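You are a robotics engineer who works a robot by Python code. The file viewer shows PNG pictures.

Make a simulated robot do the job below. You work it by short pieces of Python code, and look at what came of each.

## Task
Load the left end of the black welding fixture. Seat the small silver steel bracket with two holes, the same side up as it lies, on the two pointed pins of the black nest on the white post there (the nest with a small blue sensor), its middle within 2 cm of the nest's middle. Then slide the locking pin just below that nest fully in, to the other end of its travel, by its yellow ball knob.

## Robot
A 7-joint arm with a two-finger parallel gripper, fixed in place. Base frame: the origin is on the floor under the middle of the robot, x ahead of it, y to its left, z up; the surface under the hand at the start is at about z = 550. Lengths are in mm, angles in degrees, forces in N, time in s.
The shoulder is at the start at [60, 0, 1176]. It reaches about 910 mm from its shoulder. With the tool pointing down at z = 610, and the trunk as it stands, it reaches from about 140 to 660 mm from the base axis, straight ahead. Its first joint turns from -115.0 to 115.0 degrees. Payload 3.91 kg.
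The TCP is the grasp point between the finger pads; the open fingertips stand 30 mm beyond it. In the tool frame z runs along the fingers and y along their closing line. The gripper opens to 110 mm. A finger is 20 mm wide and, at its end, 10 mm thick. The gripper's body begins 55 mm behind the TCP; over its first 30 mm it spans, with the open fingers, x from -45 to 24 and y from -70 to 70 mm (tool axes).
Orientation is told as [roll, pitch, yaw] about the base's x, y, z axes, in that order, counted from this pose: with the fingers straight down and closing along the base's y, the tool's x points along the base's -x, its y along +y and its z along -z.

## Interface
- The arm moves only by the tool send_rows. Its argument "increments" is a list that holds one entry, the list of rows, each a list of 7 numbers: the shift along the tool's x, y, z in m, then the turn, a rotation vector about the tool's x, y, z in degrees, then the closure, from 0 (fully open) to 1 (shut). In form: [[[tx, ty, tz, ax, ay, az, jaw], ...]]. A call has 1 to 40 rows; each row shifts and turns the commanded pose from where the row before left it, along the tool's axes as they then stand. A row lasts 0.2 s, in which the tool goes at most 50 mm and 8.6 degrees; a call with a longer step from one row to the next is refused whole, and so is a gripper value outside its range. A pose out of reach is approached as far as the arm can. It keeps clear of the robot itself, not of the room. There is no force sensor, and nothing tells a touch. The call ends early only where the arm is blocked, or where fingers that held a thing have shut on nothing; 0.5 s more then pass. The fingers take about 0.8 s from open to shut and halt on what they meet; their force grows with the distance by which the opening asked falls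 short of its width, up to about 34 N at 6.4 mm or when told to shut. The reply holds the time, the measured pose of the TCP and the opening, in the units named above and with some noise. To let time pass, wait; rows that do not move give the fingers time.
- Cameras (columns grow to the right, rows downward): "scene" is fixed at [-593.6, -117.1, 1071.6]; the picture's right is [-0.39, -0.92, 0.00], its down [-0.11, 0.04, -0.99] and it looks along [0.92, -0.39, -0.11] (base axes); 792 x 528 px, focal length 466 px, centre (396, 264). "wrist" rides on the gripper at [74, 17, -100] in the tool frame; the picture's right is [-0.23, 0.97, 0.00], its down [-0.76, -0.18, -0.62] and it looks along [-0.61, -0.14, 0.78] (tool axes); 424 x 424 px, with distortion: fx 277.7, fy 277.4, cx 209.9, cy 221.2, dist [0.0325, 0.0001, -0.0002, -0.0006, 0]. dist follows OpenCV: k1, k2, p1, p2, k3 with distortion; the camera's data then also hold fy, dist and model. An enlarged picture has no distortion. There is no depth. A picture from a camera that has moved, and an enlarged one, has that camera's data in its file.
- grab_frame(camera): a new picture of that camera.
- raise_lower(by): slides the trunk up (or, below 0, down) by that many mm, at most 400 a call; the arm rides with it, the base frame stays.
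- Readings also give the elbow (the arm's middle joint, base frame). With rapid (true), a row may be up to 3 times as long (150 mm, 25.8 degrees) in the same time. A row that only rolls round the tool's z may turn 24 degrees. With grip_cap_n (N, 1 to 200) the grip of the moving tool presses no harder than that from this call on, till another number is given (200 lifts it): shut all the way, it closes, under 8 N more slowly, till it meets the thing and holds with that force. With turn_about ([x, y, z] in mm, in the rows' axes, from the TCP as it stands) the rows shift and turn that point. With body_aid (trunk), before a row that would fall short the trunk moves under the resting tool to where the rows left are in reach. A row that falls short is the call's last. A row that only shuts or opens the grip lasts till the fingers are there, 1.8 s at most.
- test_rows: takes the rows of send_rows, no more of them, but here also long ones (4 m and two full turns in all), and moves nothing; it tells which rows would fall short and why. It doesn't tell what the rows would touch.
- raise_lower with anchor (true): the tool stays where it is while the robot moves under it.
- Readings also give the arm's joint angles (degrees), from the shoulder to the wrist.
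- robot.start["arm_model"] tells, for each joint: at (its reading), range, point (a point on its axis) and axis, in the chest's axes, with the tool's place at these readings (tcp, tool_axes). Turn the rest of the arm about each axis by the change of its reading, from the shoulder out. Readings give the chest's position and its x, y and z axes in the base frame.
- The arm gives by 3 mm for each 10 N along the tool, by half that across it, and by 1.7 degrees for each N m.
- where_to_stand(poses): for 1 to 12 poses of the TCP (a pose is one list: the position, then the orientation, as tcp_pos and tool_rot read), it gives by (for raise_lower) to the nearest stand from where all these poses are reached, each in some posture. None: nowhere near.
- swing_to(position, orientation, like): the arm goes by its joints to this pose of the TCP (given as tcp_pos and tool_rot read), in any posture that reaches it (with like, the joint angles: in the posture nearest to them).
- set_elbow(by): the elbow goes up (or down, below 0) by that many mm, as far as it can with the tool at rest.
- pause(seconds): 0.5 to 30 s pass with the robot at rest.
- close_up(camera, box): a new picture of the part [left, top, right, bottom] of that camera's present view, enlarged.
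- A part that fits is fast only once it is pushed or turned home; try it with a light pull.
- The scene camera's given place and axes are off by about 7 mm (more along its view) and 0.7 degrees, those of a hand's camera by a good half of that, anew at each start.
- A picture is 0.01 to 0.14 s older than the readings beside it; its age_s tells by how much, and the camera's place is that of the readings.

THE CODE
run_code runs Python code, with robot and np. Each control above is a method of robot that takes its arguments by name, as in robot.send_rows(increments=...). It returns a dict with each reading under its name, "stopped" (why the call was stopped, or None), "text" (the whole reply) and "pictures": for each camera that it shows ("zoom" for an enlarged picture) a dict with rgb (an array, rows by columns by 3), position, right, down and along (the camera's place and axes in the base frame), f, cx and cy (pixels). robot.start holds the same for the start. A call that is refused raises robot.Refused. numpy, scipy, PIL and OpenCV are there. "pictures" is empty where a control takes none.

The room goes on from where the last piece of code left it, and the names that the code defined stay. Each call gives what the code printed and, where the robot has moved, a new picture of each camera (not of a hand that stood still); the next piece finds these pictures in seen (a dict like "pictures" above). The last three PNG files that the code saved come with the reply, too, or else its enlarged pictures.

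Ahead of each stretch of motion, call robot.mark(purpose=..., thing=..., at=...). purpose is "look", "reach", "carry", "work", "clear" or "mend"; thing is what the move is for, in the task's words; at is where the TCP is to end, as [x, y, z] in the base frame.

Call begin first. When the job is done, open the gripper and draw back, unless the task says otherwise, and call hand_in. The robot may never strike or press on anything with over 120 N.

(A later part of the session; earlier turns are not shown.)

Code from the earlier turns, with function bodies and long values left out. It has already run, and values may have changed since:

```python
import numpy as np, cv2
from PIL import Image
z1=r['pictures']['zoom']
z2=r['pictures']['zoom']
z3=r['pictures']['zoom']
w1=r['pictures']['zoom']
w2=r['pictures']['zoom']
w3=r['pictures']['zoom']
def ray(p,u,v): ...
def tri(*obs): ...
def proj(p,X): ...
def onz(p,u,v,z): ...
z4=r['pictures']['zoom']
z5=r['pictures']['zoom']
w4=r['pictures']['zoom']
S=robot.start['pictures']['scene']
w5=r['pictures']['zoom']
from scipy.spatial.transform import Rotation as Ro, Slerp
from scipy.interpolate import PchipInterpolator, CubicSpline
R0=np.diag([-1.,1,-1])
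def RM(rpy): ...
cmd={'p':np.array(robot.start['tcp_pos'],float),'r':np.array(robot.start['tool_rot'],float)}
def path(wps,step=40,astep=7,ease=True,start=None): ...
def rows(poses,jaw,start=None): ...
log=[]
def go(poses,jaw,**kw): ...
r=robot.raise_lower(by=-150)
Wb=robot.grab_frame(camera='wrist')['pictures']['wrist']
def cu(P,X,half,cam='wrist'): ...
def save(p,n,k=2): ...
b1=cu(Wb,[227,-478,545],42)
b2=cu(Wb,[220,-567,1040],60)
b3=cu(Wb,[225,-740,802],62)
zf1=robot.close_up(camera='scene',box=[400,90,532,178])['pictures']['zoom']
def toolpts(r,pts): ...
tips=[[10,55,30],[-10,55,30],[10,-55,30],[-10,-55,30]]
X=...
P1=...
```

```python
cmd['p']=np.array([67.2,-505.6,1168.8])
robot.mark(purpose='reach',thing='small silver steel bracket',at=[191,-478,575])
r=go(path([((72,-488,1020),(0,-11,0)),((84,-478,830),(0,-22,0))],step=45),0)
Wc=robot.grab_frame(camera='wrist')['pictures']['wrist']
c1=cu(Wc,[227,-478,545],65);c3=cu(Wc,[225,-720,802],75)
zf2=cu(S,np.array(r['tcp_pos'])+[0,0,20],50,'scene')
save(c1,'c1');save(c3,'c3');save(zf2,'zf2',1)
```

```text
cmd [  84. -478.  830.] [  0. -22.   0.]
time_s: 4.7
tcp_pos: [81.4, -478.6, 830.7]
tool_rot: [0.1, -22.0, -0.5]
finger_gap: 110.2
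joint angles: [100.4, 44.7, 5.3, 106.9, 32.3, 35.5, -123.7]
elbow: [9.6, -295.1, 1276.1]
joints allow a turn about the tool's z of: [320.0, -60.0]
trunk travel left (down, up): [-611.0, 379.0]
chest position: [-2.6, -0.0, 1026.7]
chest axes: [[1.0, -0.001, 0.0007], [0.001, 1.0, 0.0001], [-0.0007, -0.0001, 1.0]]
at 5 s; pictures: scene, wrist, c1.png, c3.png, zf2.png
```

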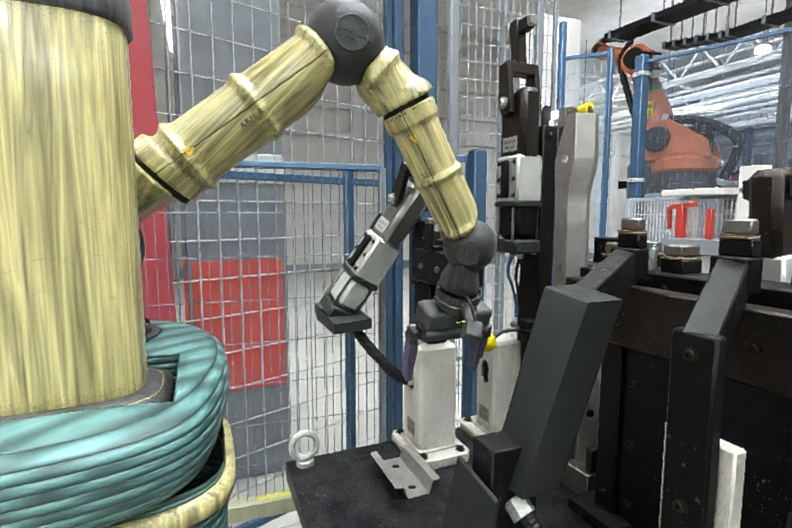

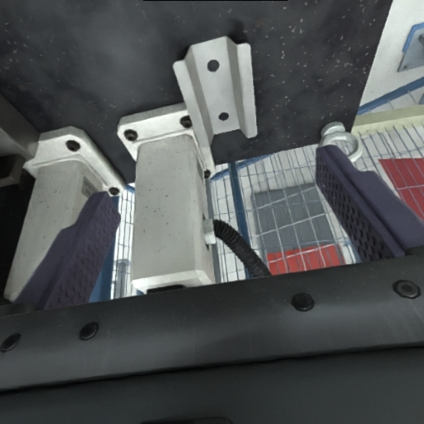

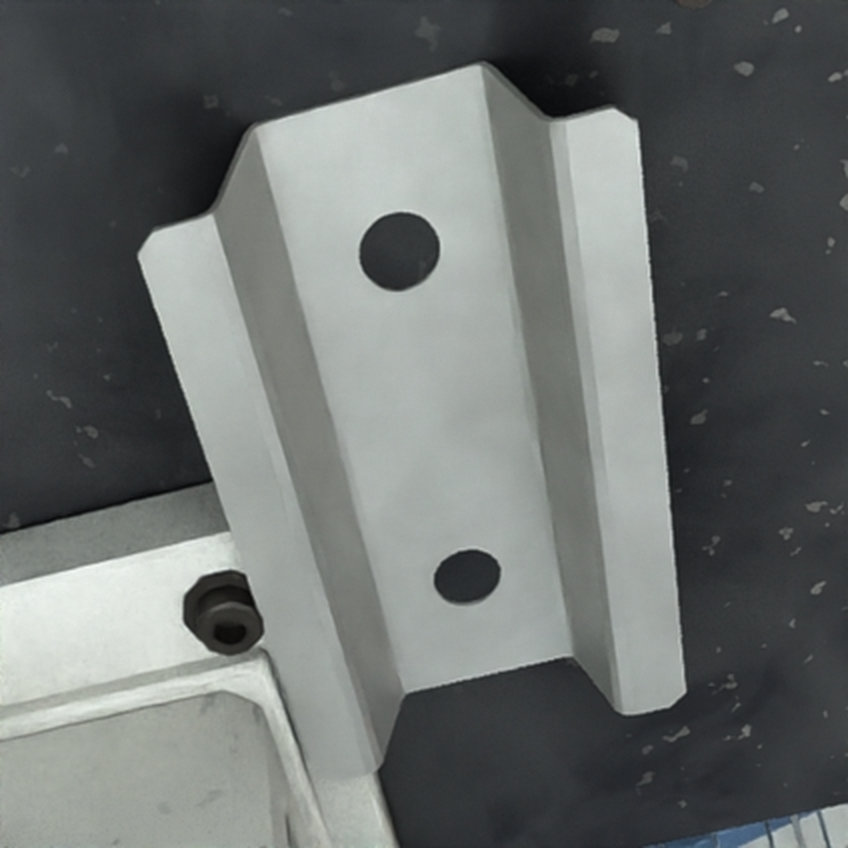

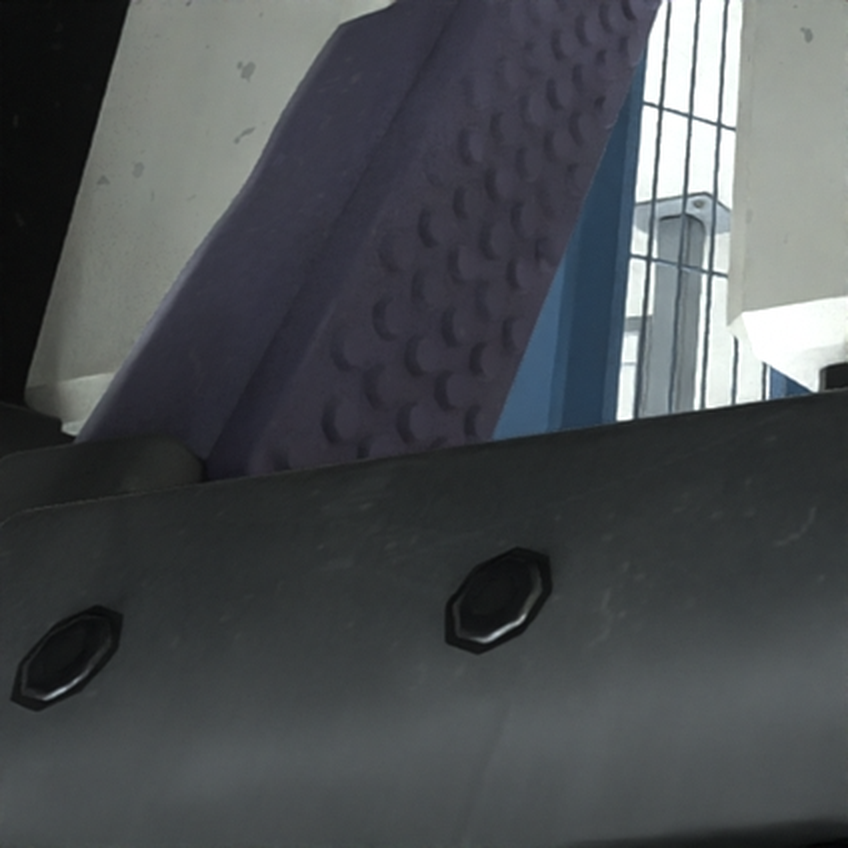

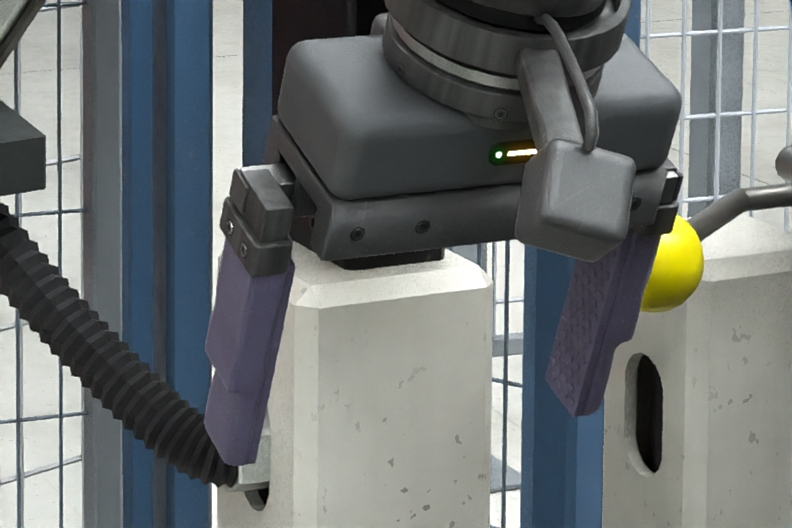

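```python
from scipy.optimize import least_squares
def blob(p,u,v,rad,dark=True):
    g=cv2.cvtColor(p['rgb'],cv2.COLOR_RGB2GRAY).astype(np.float32)
    pts=[]
    from scipy.ndimage import map_coordinates,gaussian_filter1d
    for a in np.linspace(0,2*np.pi,72,endpoint=False):
        t=np.arange(0.4*rad,1.4*rad,0.1)
        pr=map_coordinates(g,[v+t*np.sin(a),u+t*np.cos(a)],order=1)
        d=gaussian_filter1d(pr,8,order=1)*(1 if dark else -1)
        k=t[np.argmax(d)];pts.append((u+k*np.cos(a),v+k*np.sin(a)))
    e=cv2.fitEllipse(np.array(pts,np.float32));return (e[0][0]+.5,e[0][1]+.5)
# views: key -> (tcp, R)
V={'a':robot.start,'b':log[0],'c':log[1]}
obs=[]
def add(n,view,p,u,v,k=1,sig=1.0): obs.append((n,view,p,u/k,v/k,sig))
add('h1','S',z1,*blob(z1,371,402,22));add('h2','S',z1,*blob(z1,274,276,20))
add('h1','a',w1,*blob(w1,208.5,134.5,15));add('h2','a',w1,*blob(w1,233.5,284.5,14))
add('h1','b',b1,*blob(b1,198,126,17));add('h2','b',b1,*blob(b1,225,287,15))
add('h1','c',c1,*blob(c1,200,126,20));add('h2','c',c1,*blob(c1,234,288,16))
for n,s_,a_,b_,c_ in [('wn+',(349,470),(477,130),(465,99),(483,65)),('wn-',(474,440),(320,167),(288,142),(256,127)),('wf-',(298,221),(412,689),(389,701),(404,693)),
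  ('fn+',(272,409),(579,137),(582,111),(638,122)),('fn-',(538,343),(234,224),(193,209),(138,257)),('ff+',(124,198),(646,657),(649,670),(686,692)),('bolt',(441,204),(274,556),(236,568),(230,627))]:
    add(n,'S',z1,*s_,1,2);add(n,'a',w1,*a_,2,1.5);add(n,'b',b1,*b_,2,1.5);add(n,'c',c1,*c_,2,1.5)
add('p1','S',z2,408,118);add('p1','a',w2,344,411,2);add('p1','b',b2,365,325,2)
add('p2','S',z2,287,115);add('p2','a',w2,443,734,2)
add('knob','S',z3,338,312);add('knob','a',w3,636,373,2,1.5);add('knob','b',b3,696,293,2,1.5)
add('bend','S',z3,442,245,1,3);add('bend','a',w3,444,606,2,2);add('bend','b',b3,498,524,2,2)
add('s+','S',z2,236,106,1,2);add('s+','a',w2,585,550,2,2);add('s+','b',b2,673,474,2,2)
add('s-','S',z2,450,105,1,2);add('s-','a',w2,207,622,2,2);add('s-','b',b2,201,549,2,2)
# screws on gripper body: (index: +y outer, +y inner, -y inner, -y outer)
scr=[('S','b',zf1,i,u,v) for i,(u,v) in enumerate([(281,47),(356,55),(530,73),(598,80)])]+[('S','c',zf2,0,358,233),('S','c',zf2,1,422,226),('S','c',zf2,3,637,203)]
scr+=[('W','b',Wb,i,u,v) for i,(u,v) in enumerate([(407,289.5),(303.5,301.5),(89.5,331),(10.5,342.5)])]
tipobs=[('W','b',b3,[-10,-55,30],484/2,655/2,8),('W','b',b3,[10,-55,30],386/2,470/2,12),('S','b',zf1,[-10,-55,30],551,471,3),('S','b',zf1,[10,-55,30],590,465,3),('S','b',zf1,[10,55,30],218,448,4),('S','c',zf2,[-10,-55,30],545,381,3),('S','c',zf2,[10,-55,30],577,417,3),('S','c',zf2,[10,55,30],255,464,4)]
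def campose(p,view,x,dv):
    q=dict(p)
    if view=='S':
        R=Ro.from_rotvec(x[3:6],degrees=True).as_matrix();q['position']=p['position']+x[0:3]
    else:
        T=RM(V[view]['tool_rot']);R=Ro.from_rotvec(T@x[9:12]+dv[view][3:],degrees=True).as_matrix();q['position']=p['position']+T@x[6:9]+dv[view][:3]
    for k in('right','down','along'):q[k]=R@p[k]
    return q
def BA(show=True):
    global X,DV,PT
    names=sorted({o[0] for o in obs});vs=list(V)
    init=[tri(*[(o[2],o[3],o[4]) for o in obs if o[0]==n])[0] for n in names]
    x0=np.r_[np.zeros(12),[24,48,26,-65],np.zeros(6*len(vs)),np.ravel(init)]
    def un(x):
        return {v:x[16+6*i:22+6*i] for i,v in enumerate(vs)},{n:x[16+6*len(vs)+3*i:][:3] for i,n in enumerate(names)}
    def res(x):
        dv,pt=un(x);o=[x[0:3]/7,x[3:6]/.6,x[6:9]/3.5,x[9:12]/.35,[(x[12]-24)/1]]
        for v in vs:o+=[dv[v][:3]/.4,dv[v][3:]/.06]
        for n,view,p,u,v,sg in obs:o.append((proj(campose(p,view,x,dv),pt[n])-[u,v])/sg)
        for c,view,p,i,u,v in scr:
            P=toolpts(V[view],[[x[12],[x[13],x[14],-x[14],-x[13]][i],x[15]]])[0]+dv[view][:3]
            o.append((proj(campose(p,'S' if c=='S' else view,x,dv),P)-[u,v])/1.5)
        for c,view,p,t,u,v,sg in tipobs:
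            P=toolpts(V[view],[t])[0]+dv[view][:3]
            o.append((proj(campose(p,'S' if c=='S' else view,x,dv),P)-[u,v])/sg)
        return np.concatenate(o)
    s=least_squares(res,x0,loss='soft_l1');X=s.x;DV,PT=un(X)
    if show:
        print('rms',np.sqrt(np.mean(s.fun**2)).round(2),'max',np.abs(s.fun).max().round(1),X[:16].round(2))
        for v in vs:print(v,DV[v].round(2))
        for n in names:print(n,PT[n].round(1))
BA()
```

```text
rms 0.45 max 3.0 [ 20.77  -4.37  -4.09  -0.08  -0.29   0.19   4.55   1.16   0.81  -0.26
  -0.39  -0.46  22.91  45.94  25.26 -64.64]
a [ 0.1  -0.22  0.05 -0.05 -0.02 -0.01]
b [-0.08  0.22 -0.08  0.03  0.02  0.01]
c [-0.04  0.01  0.05  0.01 -0.    0.02]
bend [ 256.5 -722.6  810.6]
bolt [ 242.1 -523.   575.9]
ff+ [ 292.9 -425.9  573.3]
fn+ [ 158.8 -425.5  573.3]
fn- [ 159.1 -515.9  573.3]
h1 [ 185.7 -470.8  549.1]
h2 [ 266.3 -471.   548.5]
knob [ 200.  -640.8  809.3]
p1 [ 181.  -560.4 1054.6]
p2 [ 261.1 -560.6 1054.5]
s+ [ 220.  -521.1 1058. ]
s- [ 220.1 -599.4 1058. ]
wf- [ 295.9 -492.4  549.4]
wn+ [ 155.8 -449.6  549.4]
wn- [ 155.6 -491.7  549. ]
at 5 s; pictures: none, as the robot has not moved
```

```python
robot.mark(purpose='reach',thing='small silver steel bracket',at=[190,-471,586])
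r=go(path([((170,-471,637),(0,-22,0))],step=42),0)
V['d']=r
Wd=robot.grab_frame(camera='wrist')['pictures']['wrist']
d1=cu(Wd,[222,-471,555],125)
zf3=cu(S,[190,-471,610],55,'scene')
save(d1,'d1');save(zf3,'zf3',1)
DV['d']=np.zeros(6)
for n in ['h1','h2','wn+','wn-','wf-','fn+','fn-','ff+','bolt']:print(n,(proj(campose(d1,'d',X,DV),PT[n])*2).round())
```

```text
cmd [ 170. -471.  637.] [  0. -22.   0.]
time_s: 7.0
tcp_pos: [171.2, -471.0, 637.1]
tool_rot: [0.1, -22.0, -0.2]
finger_gap: 110.2
joint angles: [96.9, 71.3, 15.1, 99.3, 35.6, 13.2, -126.6]
elbow: [23.6, -380.0, 1117.4]
joints allow a turn about the tool's z of: [330.0, -120.0]
trunk travel left (down, up): [-611.0, 379.0]
chest position: [-1.2, -0.2, 1026.2]
chest axes: [[1.0, 0.0006, 0.0], [-0.0006, 1.0, 0.0001], [0.0, -0.0001, 1.0]]
h1 [375. 286.]
h2 [443. 525.]
wn+ [462. 110.]
wn- [214. 172.]
wf- [388. 600.]
fn+ [643. 183.]
fn- [ 79. 320.]
ff+ [633. 624.]
bolt [223. 602.]
at 7 s; pictures: scene, wrist, d1.png, zf3.png
```

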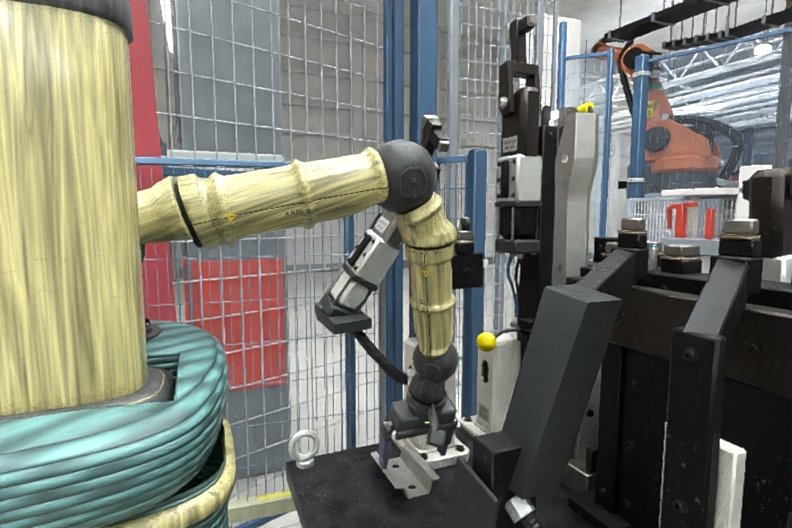

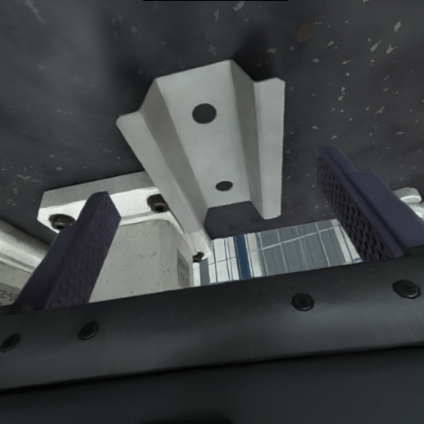

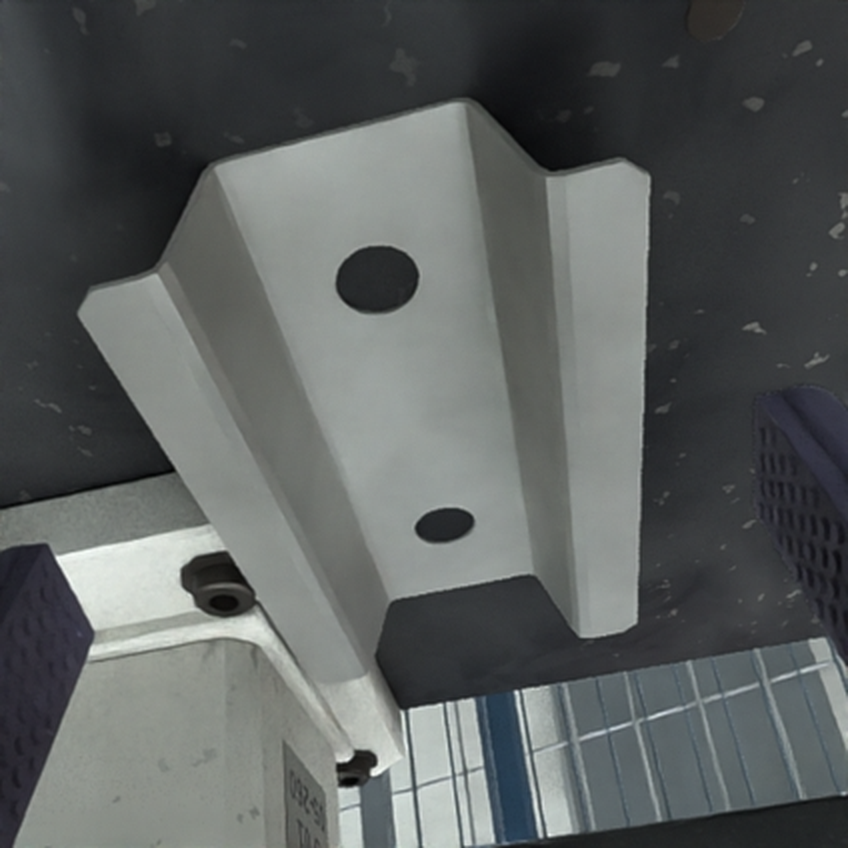

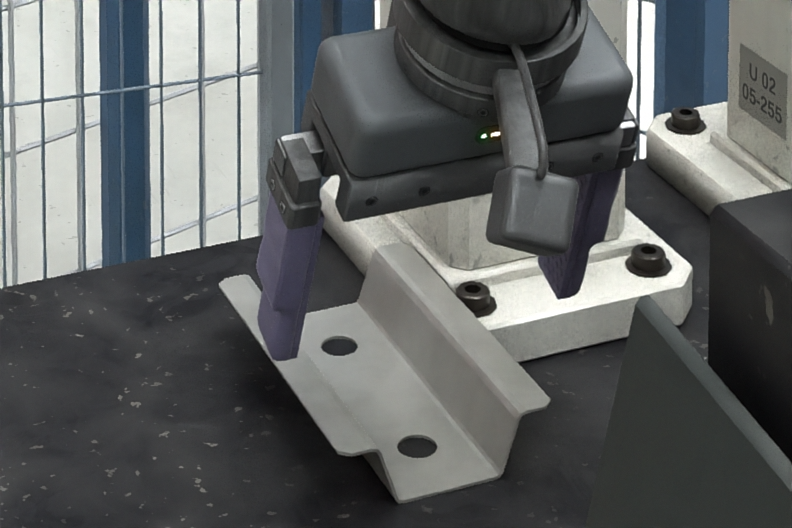

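```python
add('h1','d',d1,*blob(d1,188.5,140,19));add('h2','d',d1,445,525,2)
for n,a in {'wn+':(466,102),'wn-':(216,166),'wf-':(391,600),'fn+':(650,177),'fn-':(79,314),'ff+':(637,625),'bolt':(224,601)}.items():add(n,'d',d1,*a,2,1.5)
scr+=[('S','d',zf3,0,372,201),('S','d',zf3,1,424,191),('S','d',zf3,3,597,158)]
tipobs+=[('S','d',zf3,[10,-55,30],558,298,3),('S','d',zf3,[10,55,30],297,358,4)]
BA()
cd=campose(d1,'d',X,DV)
print('plate edge',onz(cd,10/2,511/2,547.5),onz(cd,170/2,474/2,547.5),onz(cd,60/2,556/2,566))
print('post front',onz(cd,150/2,655/2,572))
```

```text
rms 0.49 max 3.1 [ 2.165e+01 -5.580e+00 -3.130e+00 -5.000e-02 -2.200e-01  2.300e-01
  4.180e+00  9.200e-01  1.020e+00 -3.300e-01 -2.700e-01 -5.100e-01
  2.295e+01  4.571e+01  2.515e+01 -6.444e+01]
a [ 0.11 -0.23  0.01 -0.06 -0.03 -0.01]
b [-0.05  0.23 -0.17  0.03  0.03  0.01]
c [-0.27  0.11  0.51  0.04  0.03  0.03]
d [ 0.16 -0.09 -0.17 -0.02 -0.05 -0.01]
bend [ 255.2 -721.3  811. ]
bolt [ 240.2 -522.   577. ]
ff+ [ 290.6 -425.2  574.7]
fn+ [ 157.1 -425.   574.8]
fn- [ 157.5 -515.   574.5]
h1 [ 183.8 -470.1  550.6]
h2 [ 264.2 -470.1  549.9]
knob [ 198.8 -639.8  809.8]
p1 [ 180.3 -560.  1054.5]
p2 [ 260.3 -560.1 1054.3]
s+ [ 219.2 -520.7 1057.9]
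s- [ 219.3 -598.8 1057.8]
wf- [ 293.7 -491.4  550.8]
wn+ [ 154.  -448.9  551. ]
wn- [ 154.  -490.9  550.6]
plate edge [ 227.4 -572.2  547.5] [ 226.4 -530.3  547.5] [ 225.4 -556.2  566. ]
post front [ 265.2 -552.   572. ]
at 7 s; pictures: none, as the robot has not moved
```

```python
np.set_printoptions(suppress=True)
robot.mark(purpose='reach',thing='small silver steel bracket',at=[189,-470,588])
ps=path([((188.8,-470.1,588),(0,-22,0))],step=20)
r=go(ps+[ps[-1]]*2,[0]*len(ps)+[0,1])
V['e']=r;DV['e']=np.zeros(6)
We=robot.grab_frame(camera='wrist')['pictures']['wrist']
e1=robot.close_up(camera='wrist',box=[60,70,320,330])['pictures']['zoom']
zf4=cu(S,[190,-471,590],48,'scene')
save(e1,'e1');save(zf4,'zf4',1)
for n in ['h1','h2','wn+','wn-','wf-','fn+','fn-','ff+','bolt']:print(n,(proj(campose(e1,'e',X,DV),PT[n])*2).round(),proj(campose(zf4,'S',X,DV),PT[n]).round())
```

```text
cmd [ 188.8 -470.1  588. ] [  0. -22.   0.]
time_s: 9.6
tcp_pos: [187.5, -470.0, 587.3]
tool_rot: [0.2, -21.9, -0.2]
finger_gap: 89.3
joint angles: [95.8, 78.3, 16.2, 94.2, 34.6, 10.7, -126.3]
elbow: [30.2, -384.2, 1068.5]
joints allow a turn about the tool's z of: [330.0, -130.0]
trunk travel left (down, up): [-611.0, 379.0]
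chest position: [-1.3, -0.2, 1026.2]
chest axes: [[1.0, 0.0002, -0.0001], [-0.0002, 1.0, 0.0001], [0.0001, -0.0001, 1.0]]
h1 [465. 278.] [423. 419.]
h2 [542. 508.] [334. 304.]
wn+ [577.  85.] [402. 481.]
wn- [261. 158.] [516. 452.]
wf- [480. 576.] [355. 252.]
fn+ [820. 196.] [332. 424.]
fn- [ 85. 354.] [576. 364.]
ff+ [757. 617.] [196. 231.]
bolt [289. 615.] [487. 238.]
at 10 s; pictures: scene, wrist, e1.png, zf4.png
```

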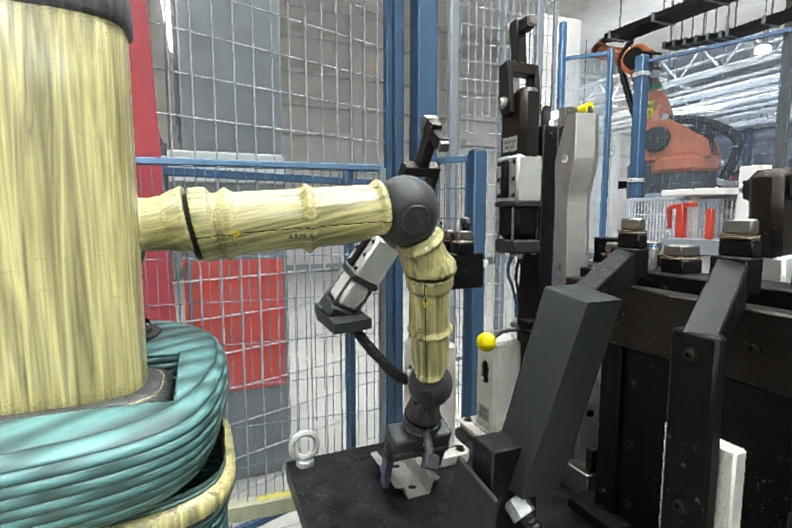

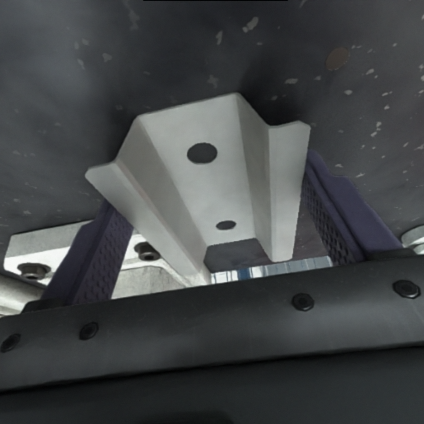

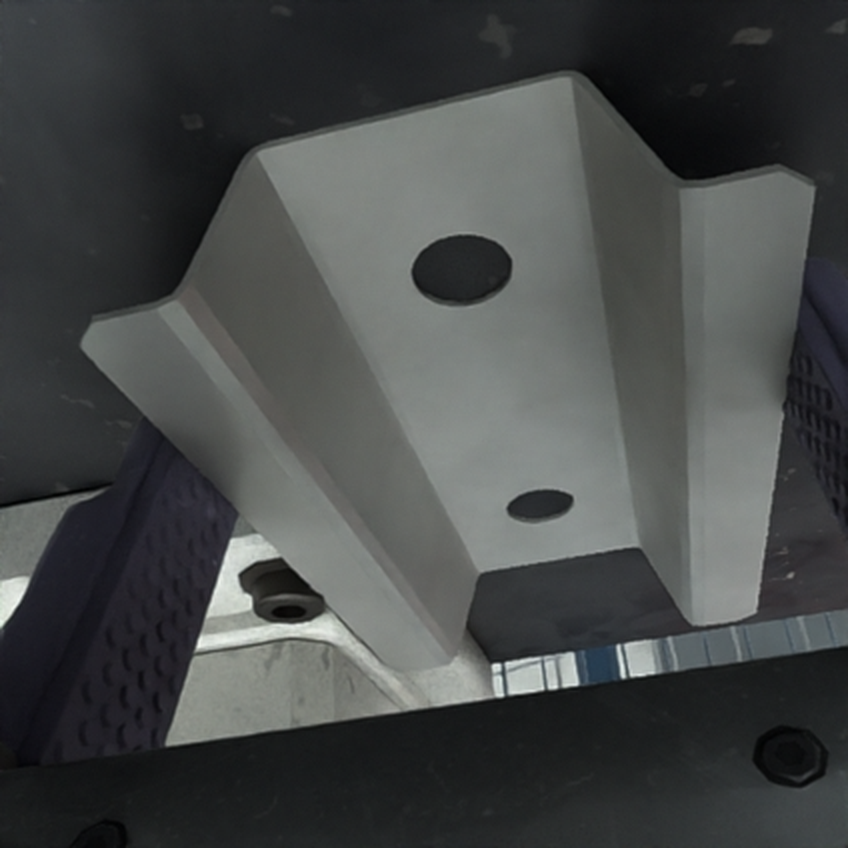

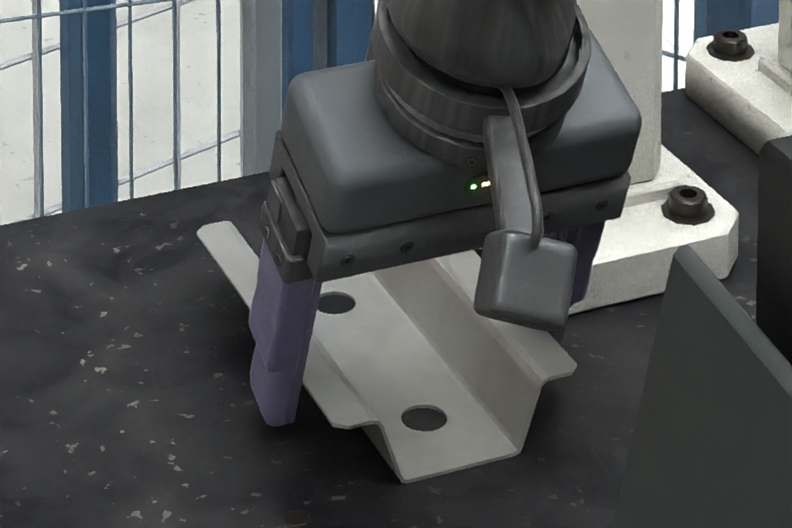

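```python
add('h1','e',e1,462,270,2);add('h2','e',e1,540,506,2)
for n,a in {'wn+':(571,78),'wn-':(256,152),'wf-':(480,573),'fn+':(815,188),'fn-':(81,346),'ff+':(757,612),'bolt':(289,612)}.items():add(n,'e',e1,*a,2,1.5)
scr+=[('S','e',zf4,0,348,260),('S','e',zf4,1,407,247),('S','e',zf4,3,602,206)]
tipobs+=[('S','e',zf4,[10,44.6,30],295,423,4)]
BA()
def ony(p,u,v,y):
    o,d=ray(p,u,v);return (o+d*(y-o[1])/d[1]).round(1)
Sx=lambda p:campose(p,'S',X,DV)
for n,u,v,y in [('pad low',432,163,-560),('pad front',436,137,-560),('arm top',400,68,-560),('arm low',378,205,-560),('fork near top',327,188,-527),('fork near low',338,226,-527),('pivot',296,286,-525),('head top',345,245,-538),('head corner',397,285,-583),('plate',378,347,-550)]:print(n,ony(Sx(z4),u,v,y))
print('pad',tri((Sx(z4),432,149),(campose(w4,'a',X,DV),100,349)))
print('pad mid',tri((Sx(z2),342,180),(campose(w2,'a',X,DV),403/2,522/2),(campose(b2,'b',X,DV),436/2,411/2)))
print('hose nut',tri((Sx(z5),266,218),(campose(w2,'a',X,DV),305,105)))
Te=RM(V['e']['tool_rot']);pe=np.array(V['e']['tcp_pos'])+DV['e'][:3]
BT={n:Te.T@(PT[n]-pe) for n in ['h1','h2','wn+','wn-','wf-','fn+','fn-','ff+']}
print(BT)
P2=path([((178,-466,635),(0,-22,0)),((140,-445,760),(0,-22,0)),((132,-432,900),(0,-22,0)),((135,-435,1060),(0,-22,0)),((150,-470,1122),(0,-22,0)),((182,-560,1116),(0,-22,0))],step=36)
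print(np.array([p for p,_ in P2]).round())
print(robot.test_rows(increments=[rows(P2,1)])['text'])
```

```text
rms 0.5 max 3.0 [ 21.26  -5.7   -2.67  -0.05  -0.18   0.25   3.97   0.95   0.99  -0.32
  -0.24  -0.51  22.97  45.67  25.11 -64.51]
a [ 0.12 -0.22  0.01 -0.06 -0.03 -0.01]
b [-0.03  0.25 -0.16  0.03  0.03  0.  ]
c [-0.38  0.11  0.42  0.03  0.05  0.03]
d [-0.01 -0.16 -0.48 -0.03 -0.02 -0.01]
e [ 0.2   0.04  0.17  0.02 -0.03  0.01]
bend [ 255.3 -721.5  810.7]
bolt [ 240.3 -522.1  576.6]
ff+ [ 290.7 -425.2  574.1]
fn+ [ 157.2 -425.2  574.2]
fn- [ 157.5 -515.2  573.9]
h1 [ 183.8 -470.2  549.9]
h2 [ 264.2 -470.3  549.5]
knob [ 198.9 -640.   809.6]
p1 [ 180.4 -560.  1054.4]
p2 [ 260.4 -560.1 1054.2]
s+ [ 219.4 -520.7 1057.8]
s- [ 219.5 -598.8 1057.7]
wf- [ 293.7 -491.4  550.3]
wn+ [ 154.  -449.1  550.3]
wn- [ 153.9 -491.1  550.2]
pad low [ 238.6 -560.  1183.8]
pad front [ 232.9 -560.  1201.5]
arm top [ 291.3 -560.  1260.8]
arm low [ 328.2 -560.  1161.3]
fork near top [ 354.4 -527.  1175.9]
fork near low [ 332.5 -527.  1144.1]
pivot [ 416.1 -525.  1099.2]
head top [ 343.2 -538.  1130.1]
head corner [ 339.1 -583.  1098.6]
plate [ 306.1 -550.  1048.9]
pad (array([ 241.7, -561.9, 1194.2]), [0.3, 0.3])
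pad mid (array([ 219.7, -559.4, 1034.1]), [0.5, 0.8, 1.1])
hose nut (array([ 299.2, -516.5,  722. ]), [1.1, 1.1])
{'h1': array([17.61523254, -0.41086402, 33.41703575]), 'h2': array([-56.80910046,  -0.2447561 ,  63.7375381 ]), 'wn+': array([45.14292568, 20.64318491, 21.9510003 ]), 'wn-': array([ 45.22269153, -21.33331185,  21.97226038]), 'wf-': array([-84.58672529, -21.3423636 ,  74.00976452]), 'fn+': array([33.39286557, 44.65382369,  1.0880939 ]), 'fn-': array([ 32.95775118, -45.3716314 ,   1.19409826]), 'ff+': array([-90.46885934,  44.91080446,  50.90689089])}
[[ 185. -469.  605.]
 [ 177. -466.  638.]
 [ 167. -461.  670.]
 [ 155. -455.  702.]
 [ 145. -449.  734.]
 [ 139. -444.  767.]
 [ 136. -440.  801.]
 [ 134. -436.  835.]
 [ 132. -433.  869.]
 [ 132. -432.  903.]
 [ 132. -432.  938.]
 [ 133. -433.  973.]
 [ 133. -433. 1008.]
 [ 134. -434. 1042.]
 [ 136. -438. 1075.]
 [ 144. -455. 1111.]
 [ 153. -477. 1122.]
 [ 163. -505. 1121.]
 [ 175. -540. 1119.]
 [ 182. -560. 1116.]]
every row is in reach
at 10 s; pictures: scene, wrist
```

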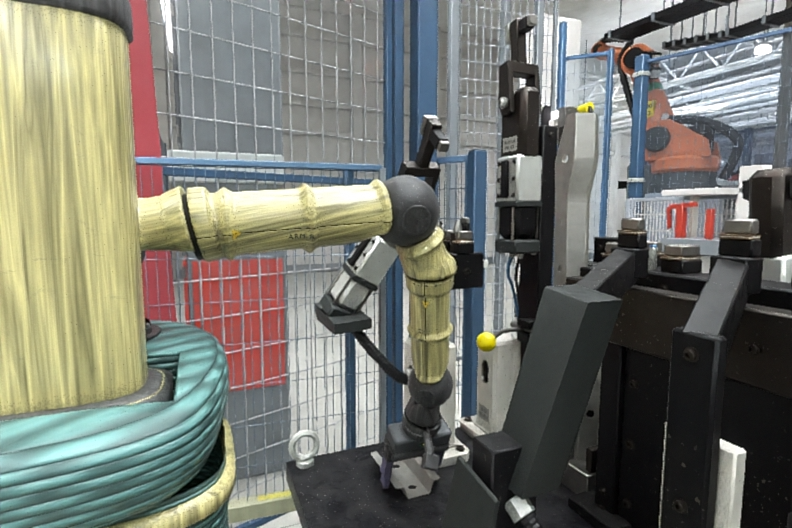

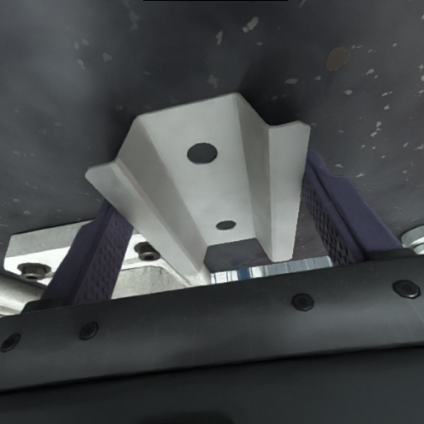

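```python
robot.mark(purpose='carry',thing='small silver steel bracket',at=[184,-560,1073])
r=go(path([((180,-465,632),(0,-22,0))],step=22),1)
f1=robot.close_up(camera='wrist',box=[60,70,320,330])['pictures']['zoom']
def shift(a,b,u,v,h=22,m=25):
    ga=cv2.cvtColor(a['rgb'],cv2.COLOR_RGB2GRAY);gb=cv2.cvtColor(b['rgb'],cv2.COLOR_RGB2GRAY)
    res=cv2.matchTemplate(gb[v-h-m:v+h+m,u-h-m:u+h+m],ga[v-h:v+h,u-h:u+h],cv2.TM_CCOEFF_NORMED)
    _,mx,_,l=cv2.minMaxLoc(res);return np.array(l)-m,round(mx,2)
s1=shift(e1,f1,231,135,32);s2=shift(e1,f1,270,253,22);print(s1,s2)
if np.abs(np.r_[s1[0],s2[0]]).max()<=6 and r['finger_gap']>85:
    r=go(path([((140,-445,760),(0,-22,0)),((132,-432,900),(0,-22,0)),((135,-435,1060),(0,-22,0)),((150,-465,1122),(0,-22,0))],step=38),1)
    V['g']=r;DV['g']=np.zeros(6)
    g1=robot.close_up(camera='wrist',box=[60,70,320,330])['pictures']['zoom']
    zf5=cu(S,[190,-500,1090],55,'scene')
    save(g1,'g1');save(zf5,'zf5',1)
else: save(f1,'f1')
```

```text
cmd [ 180. -465.  632.] [  0. -22.   0.]
time_s: 10.9
tcp_pos: [179.8, -465.2, 631.3]
tool_rot: [0.2, -21.9, -0.2]
finger_gap: 89.3
joint angles: [96.2, 71.6, 15.5, 100.3, 38.2, 11.7, -128.7]
elbow: [27.4, -381.2, 1117.4]
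joints allow a turn about the tool's z of: [330.0, -130.0]
trunk travel left (down, up): [-611.0, 379.0]
chest position: [-1.3, -0.3, 1026.2]
chest axes: [[1.0, 0.0002, -0.0002], [-0.0002, 1.0, 0.0002], [0.0002, -0.0002, 1.0]]
(array([0, 0]), 0.99) (array([0, 0]), 0.99)
cmd [ 150. -465. 1122.] [  0. -22.   0.]
time_s: 14.2
tcp_pos: [149.9, -463.9, 1123.0]
tool_rot: [0.3, -21.8, -0.2]
finger_gap: 89.3
joint angles: [90.2, 18.6, 2.4, 91.2, 22.3, 71.0, -95.2]
elbow: [61.7, -157.6, 1382.5]
joints allow a turn about the tool's z of: [300.0, -80.0]
trunk travel left (down, up): [-611.0, 379.0]
chest position: [0.6, 0.1, 1025.0]
chest axes: [[1.0, 0.0002, -0.0002], [-0.0002, 1.0, 0.0001], [0.0002, -0.0001, 1.0]]
at 14 s; pictures: scene, wrist, g1.png, zf5.png
```

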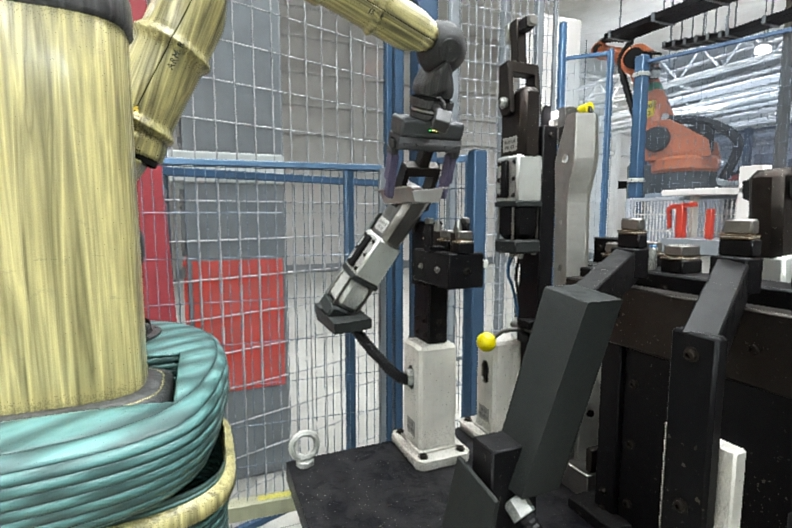

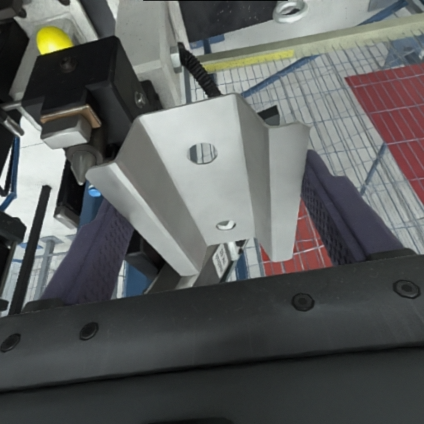

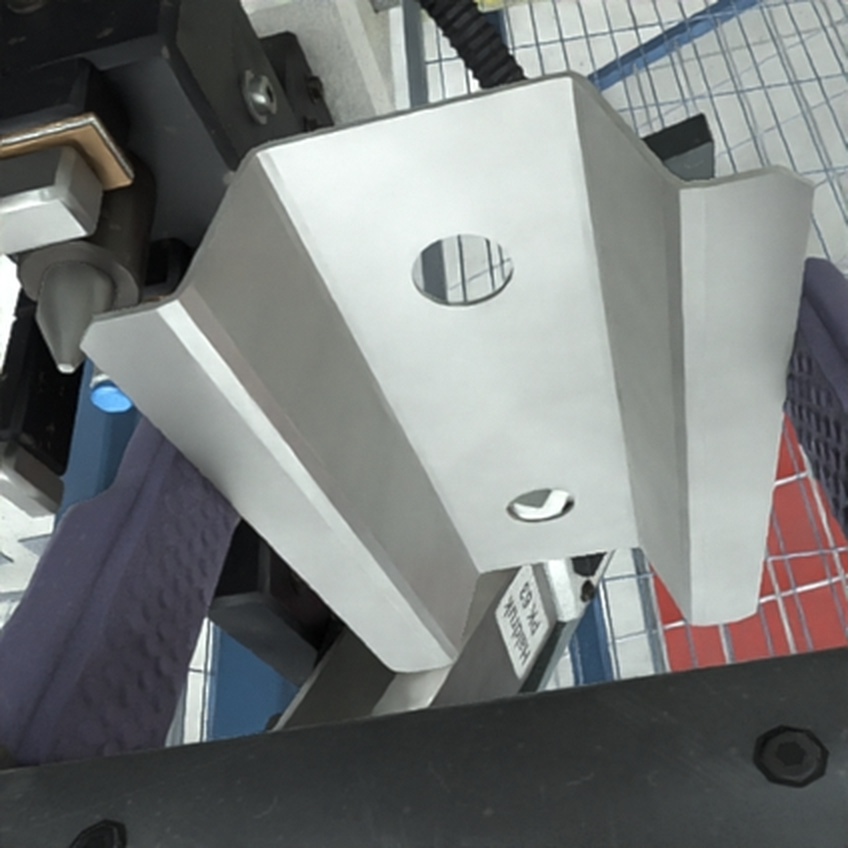

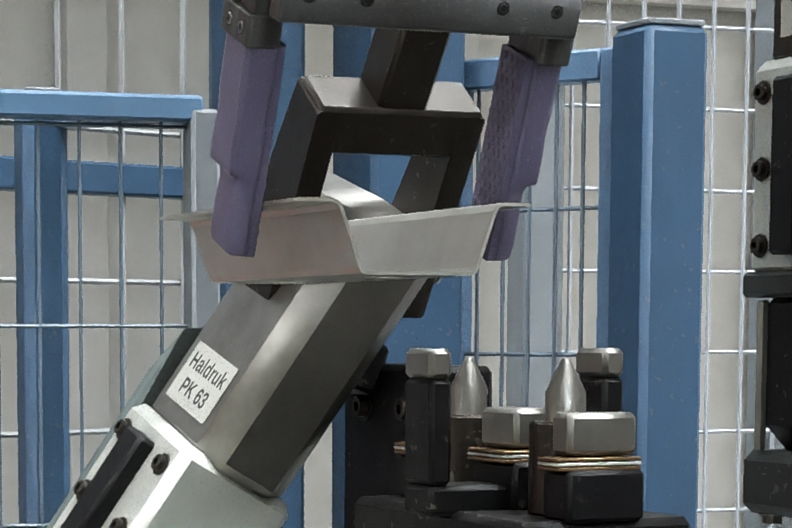

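```python
print(proj(campose(g1,'g',X,DV),PT['p1'])*2)
for n in BT:print(n,proj(Sx(zf5),toolpts(V['g'],[BT[n]])[0]).round())
add('p1','g',g1,67,370,2)
add('sens','g',g1,111,398,2);add('sens','a',w2,325,537,2);add('sens','b',b2,351,414,2)
BA()
Te=Ro.from_rotvec(DV['e'][3:],degrees=True).as_matrix()@RM(V['e']['tool_rot']);pe=np.array(V['e']['tcp_pos'])+DV['e'][:3]
BT={n:Te.T@(PT[n]-pe) for n in BT}
Rn=RM(V['g']['tool_rot'])
print('tcp with hole tops at pin tips',PT['p1']-Rn@BT['h1'],PT['p2']-Rn@BT['h2'])
```

```text
[ 57.64302984 367.30724869]
h1 [379. 273.]
h2 [290. 279.]
wn+ [361. 269.]
wn- [472. 271.]
wf- [309. 279.]
fn+ [292. 197.]
fn- [529. 203.]
ff+ [156. 215.]
rms 0.52 max 3.0 [ 20.93  -6.02  -2.6   -0.07  -0.17   0.3    4.06   0.93   0.85  -0.29
  -0.23  -0.55  23.01  45.68  25.11 -64.62]
a [ 0.26 -0.07  0.06 -0.05 -0.04  0.01]
b [ 0.07  0.4  -0.12  0.04  0.03  0.  ]
c [-0.35  0.15  0.44  0.05  0.05  0.04]
d [ 0.03 -0.12 -0.49 -0.03 -0.02 -0.01]
e [ 0.23  0.06  0.13  0.02 -0.03  0.01]
g [-0.38 -0.41 -0.05 -0.01  0.02 -0.03]
bend [ 255.6 -721.5  810.9]
bolt [ 240.3 -522.1  576.6]
ff+ [ 290.7 -425.2  574.1]
fn+ [ 157.2 -425.2  574.1]
fn- [ 157.5 -515.3  573.9]
h1 [ 183.8 -470.3  549.8]
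h2 [ 264.2 -470.2  549.5]
knob [ 199.1 -639.9  809.7]
p1 [ 180.7 -559.8 1054.5]
p2 [ 260.6 -559.9 1054.3]
s+ [ 219.5 -520.5 1057.9]
s- [ 219.7 -598.6 1057.8]
sens [ 221.7 -576.2 1030.3]
wf- [ 293.8 -491.4  550.3]
wn+ [ 154.  -449.2  550.3]
wn- [ 153.9 -491.2  550.1]
tcp with hole tops at pin tips [ 184.70998553 -559.5393089  1092.10668147] [ 184.1910363  -559.66351787 1092.4278381 ]
at 14 s; pictures: none, as the robot has not moved
```

```python
robot.mark(purpose='carry',thing='small silver steel bracket',at=[184.5,-560,1073])
r=go(path([((178,-548,1118),(0,-22,0)),((184.5,-560.2,1101),(0,-22,0))],step=24),1)
V['h']=r;DV['h']=np.zeros(6)
h1=robot.close_up(camera='wrist',box=[60,70,320,330])['pictures']['zoom']
zf6=robot.close_up(camera='scene',box=[390,180,522,268])['pictures']['zoom']
save(h1,'h1');save(zf6,'zf6',1)
print(toolpts(r,[BT['h1'],BT['h2']]))
for n in ['p1','p2']:print(proj(campose(h1,'h',X,DV),PT[n])*2)
for n in BT:print(n,proj(Sx(zf6),toolpts(V['h'],[BT[n]])[0]).round())
```

```text
cmd [ 184.5 -560.2 1101. ] [  0. -22.   0.]
time_s: 15.9
tcp_pos: [183.3, -559.4, 1099.5]
tool_rot: [0.2, -21.9, -0.2]
finger_gap: 89.3
joint angles: [86.5, 34.3, 2.5, 69.1, 21.1, 75.4, -89.5]
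elbow: [75.4, -247.8, 1325.8]
joints allow a turn about the tool's z of: [280.0, -100.0]
trunk travel left (down, up): [-611.0, 379.0]
chest position: [0.6, 0.1, 1025.0]
chest axes: [[1.0, 0.0002, -0.0001], [-0.0002, 1.0, 0.0001], [0.0001, -0.0001, 1.0]]
[[ 179.38365613 -559.75156206 1061.90261395]
 [ 259.77378948 -559.71449245 1061.49544392]]
[460.62016565 238.25224192]
[538.07045269 477.59243801]
h1 [410. 214.]
h2 [288. 213.]
wn+ [399. 213.]
wn- [521. 213.]
wf- [302. 210.]
fn+ [322. 131.]
fn- [585. 134.]
ff+ [131. 139.]
at 16 s; pictures: scene, wrist, h1.png, zf6.png
```

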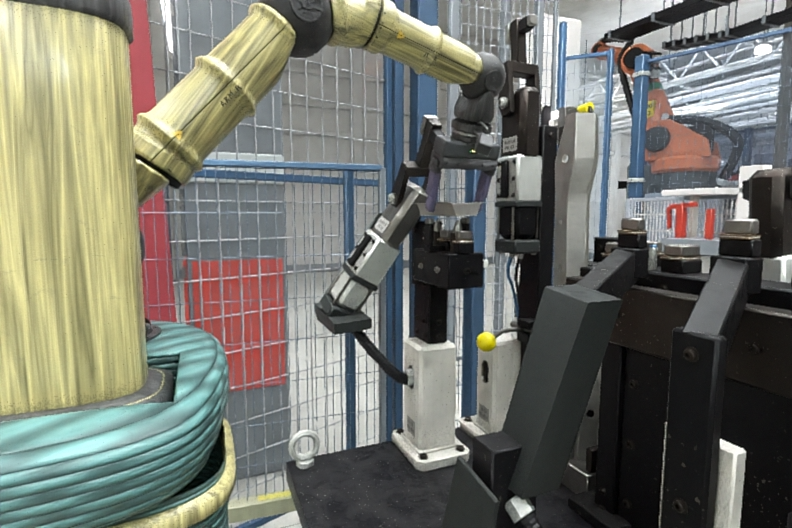

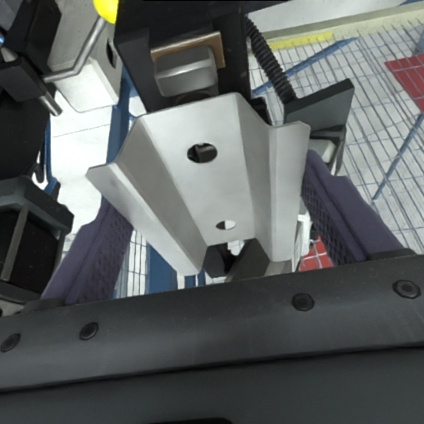

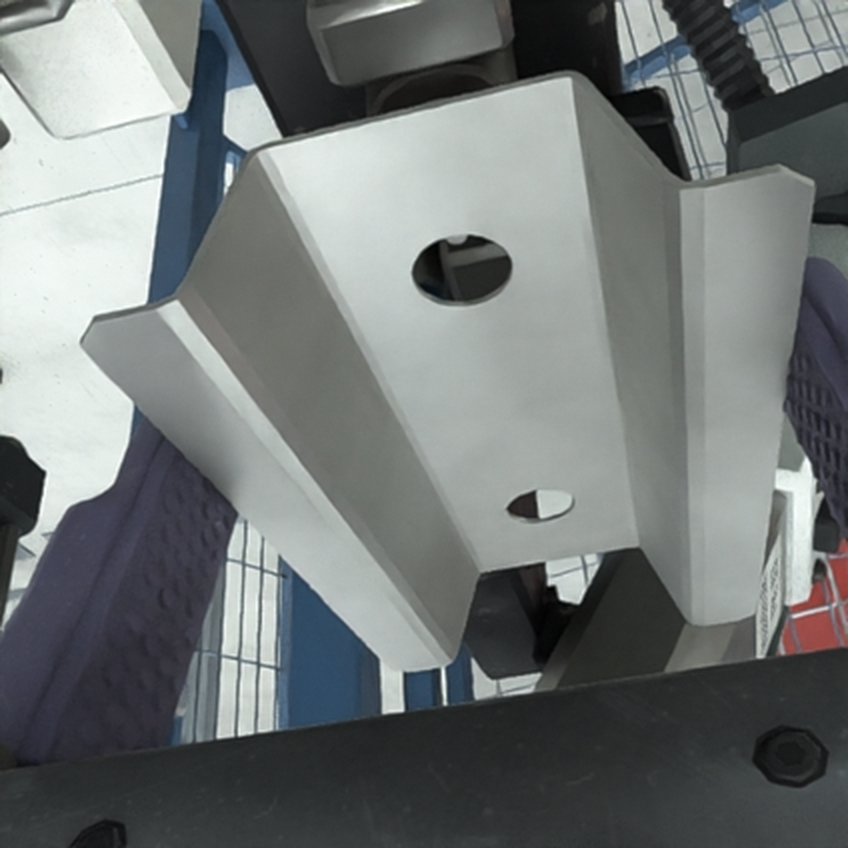

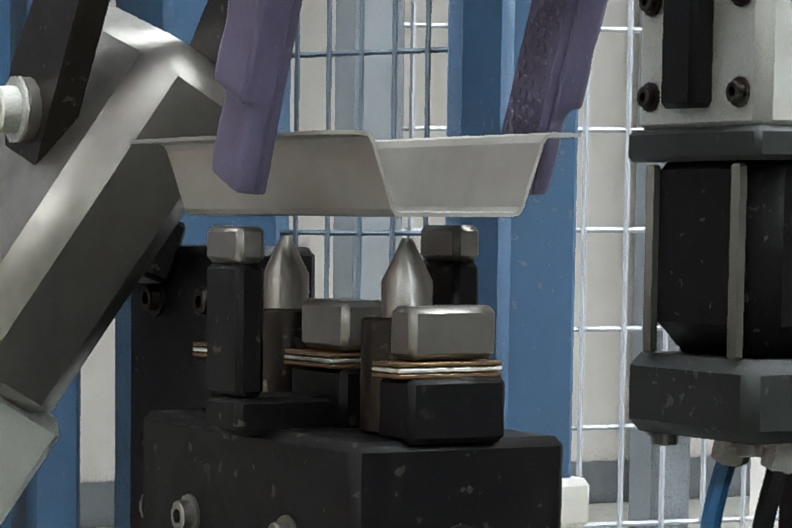

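```python
h3=robot.close_up(camera='wrist',box=[0,0,130,130])['pictures']['zoom']
robot.mark(purpose='carry',thing='small silver steel bracket',at=[184.5,-560,1073])
r=go(path([((185.2,-560.7,1092),(0,-22,0)),((185.2,-560.7,1073.5),(0,-22,0))],step=5),1)
V['i']=r;DV['i']=np.zeros(6)
i1=robot.close_up(camera='wrist',box=[60,70,320,330])['pictures']['zoom']
zf7=robot.close_up(camera='scene',box=[390,180,522,268])['pictures']['zoom']
save(h3,'h3');save(i1,'i1');save(zf7,'zf7',1)
```

```text
cmd [ 185.2 -560.7 1073.5] [  0. -22.   0.]
time_s: 17.6
tcp_pos: [184.1, -560.5, 1072.9]
tool_rot: [0.3, -21.8, -0.2]
finger_gap: 89.3
joint angles: [86.6, 35.1, 2.6, 72.5, 21.4, 71.5, -91.0]
elbow: [78.0, -254.1, 1320.8]
joints allow a turn about the tool's z of: [280.0, -100.0]
trunk travel left (down, up): [-611.0, 379.0]
chest position: [0.5, 0.1, 1025.0]
chest axes: [[1.0, 0.0001, -0.0001], [-0.0001, 1.0, 0.0001], [0.0001, -0.0001, 1.0]]
at 18 s; pictures: scene, wrist, h3.png, i1.png, zf7.png
```

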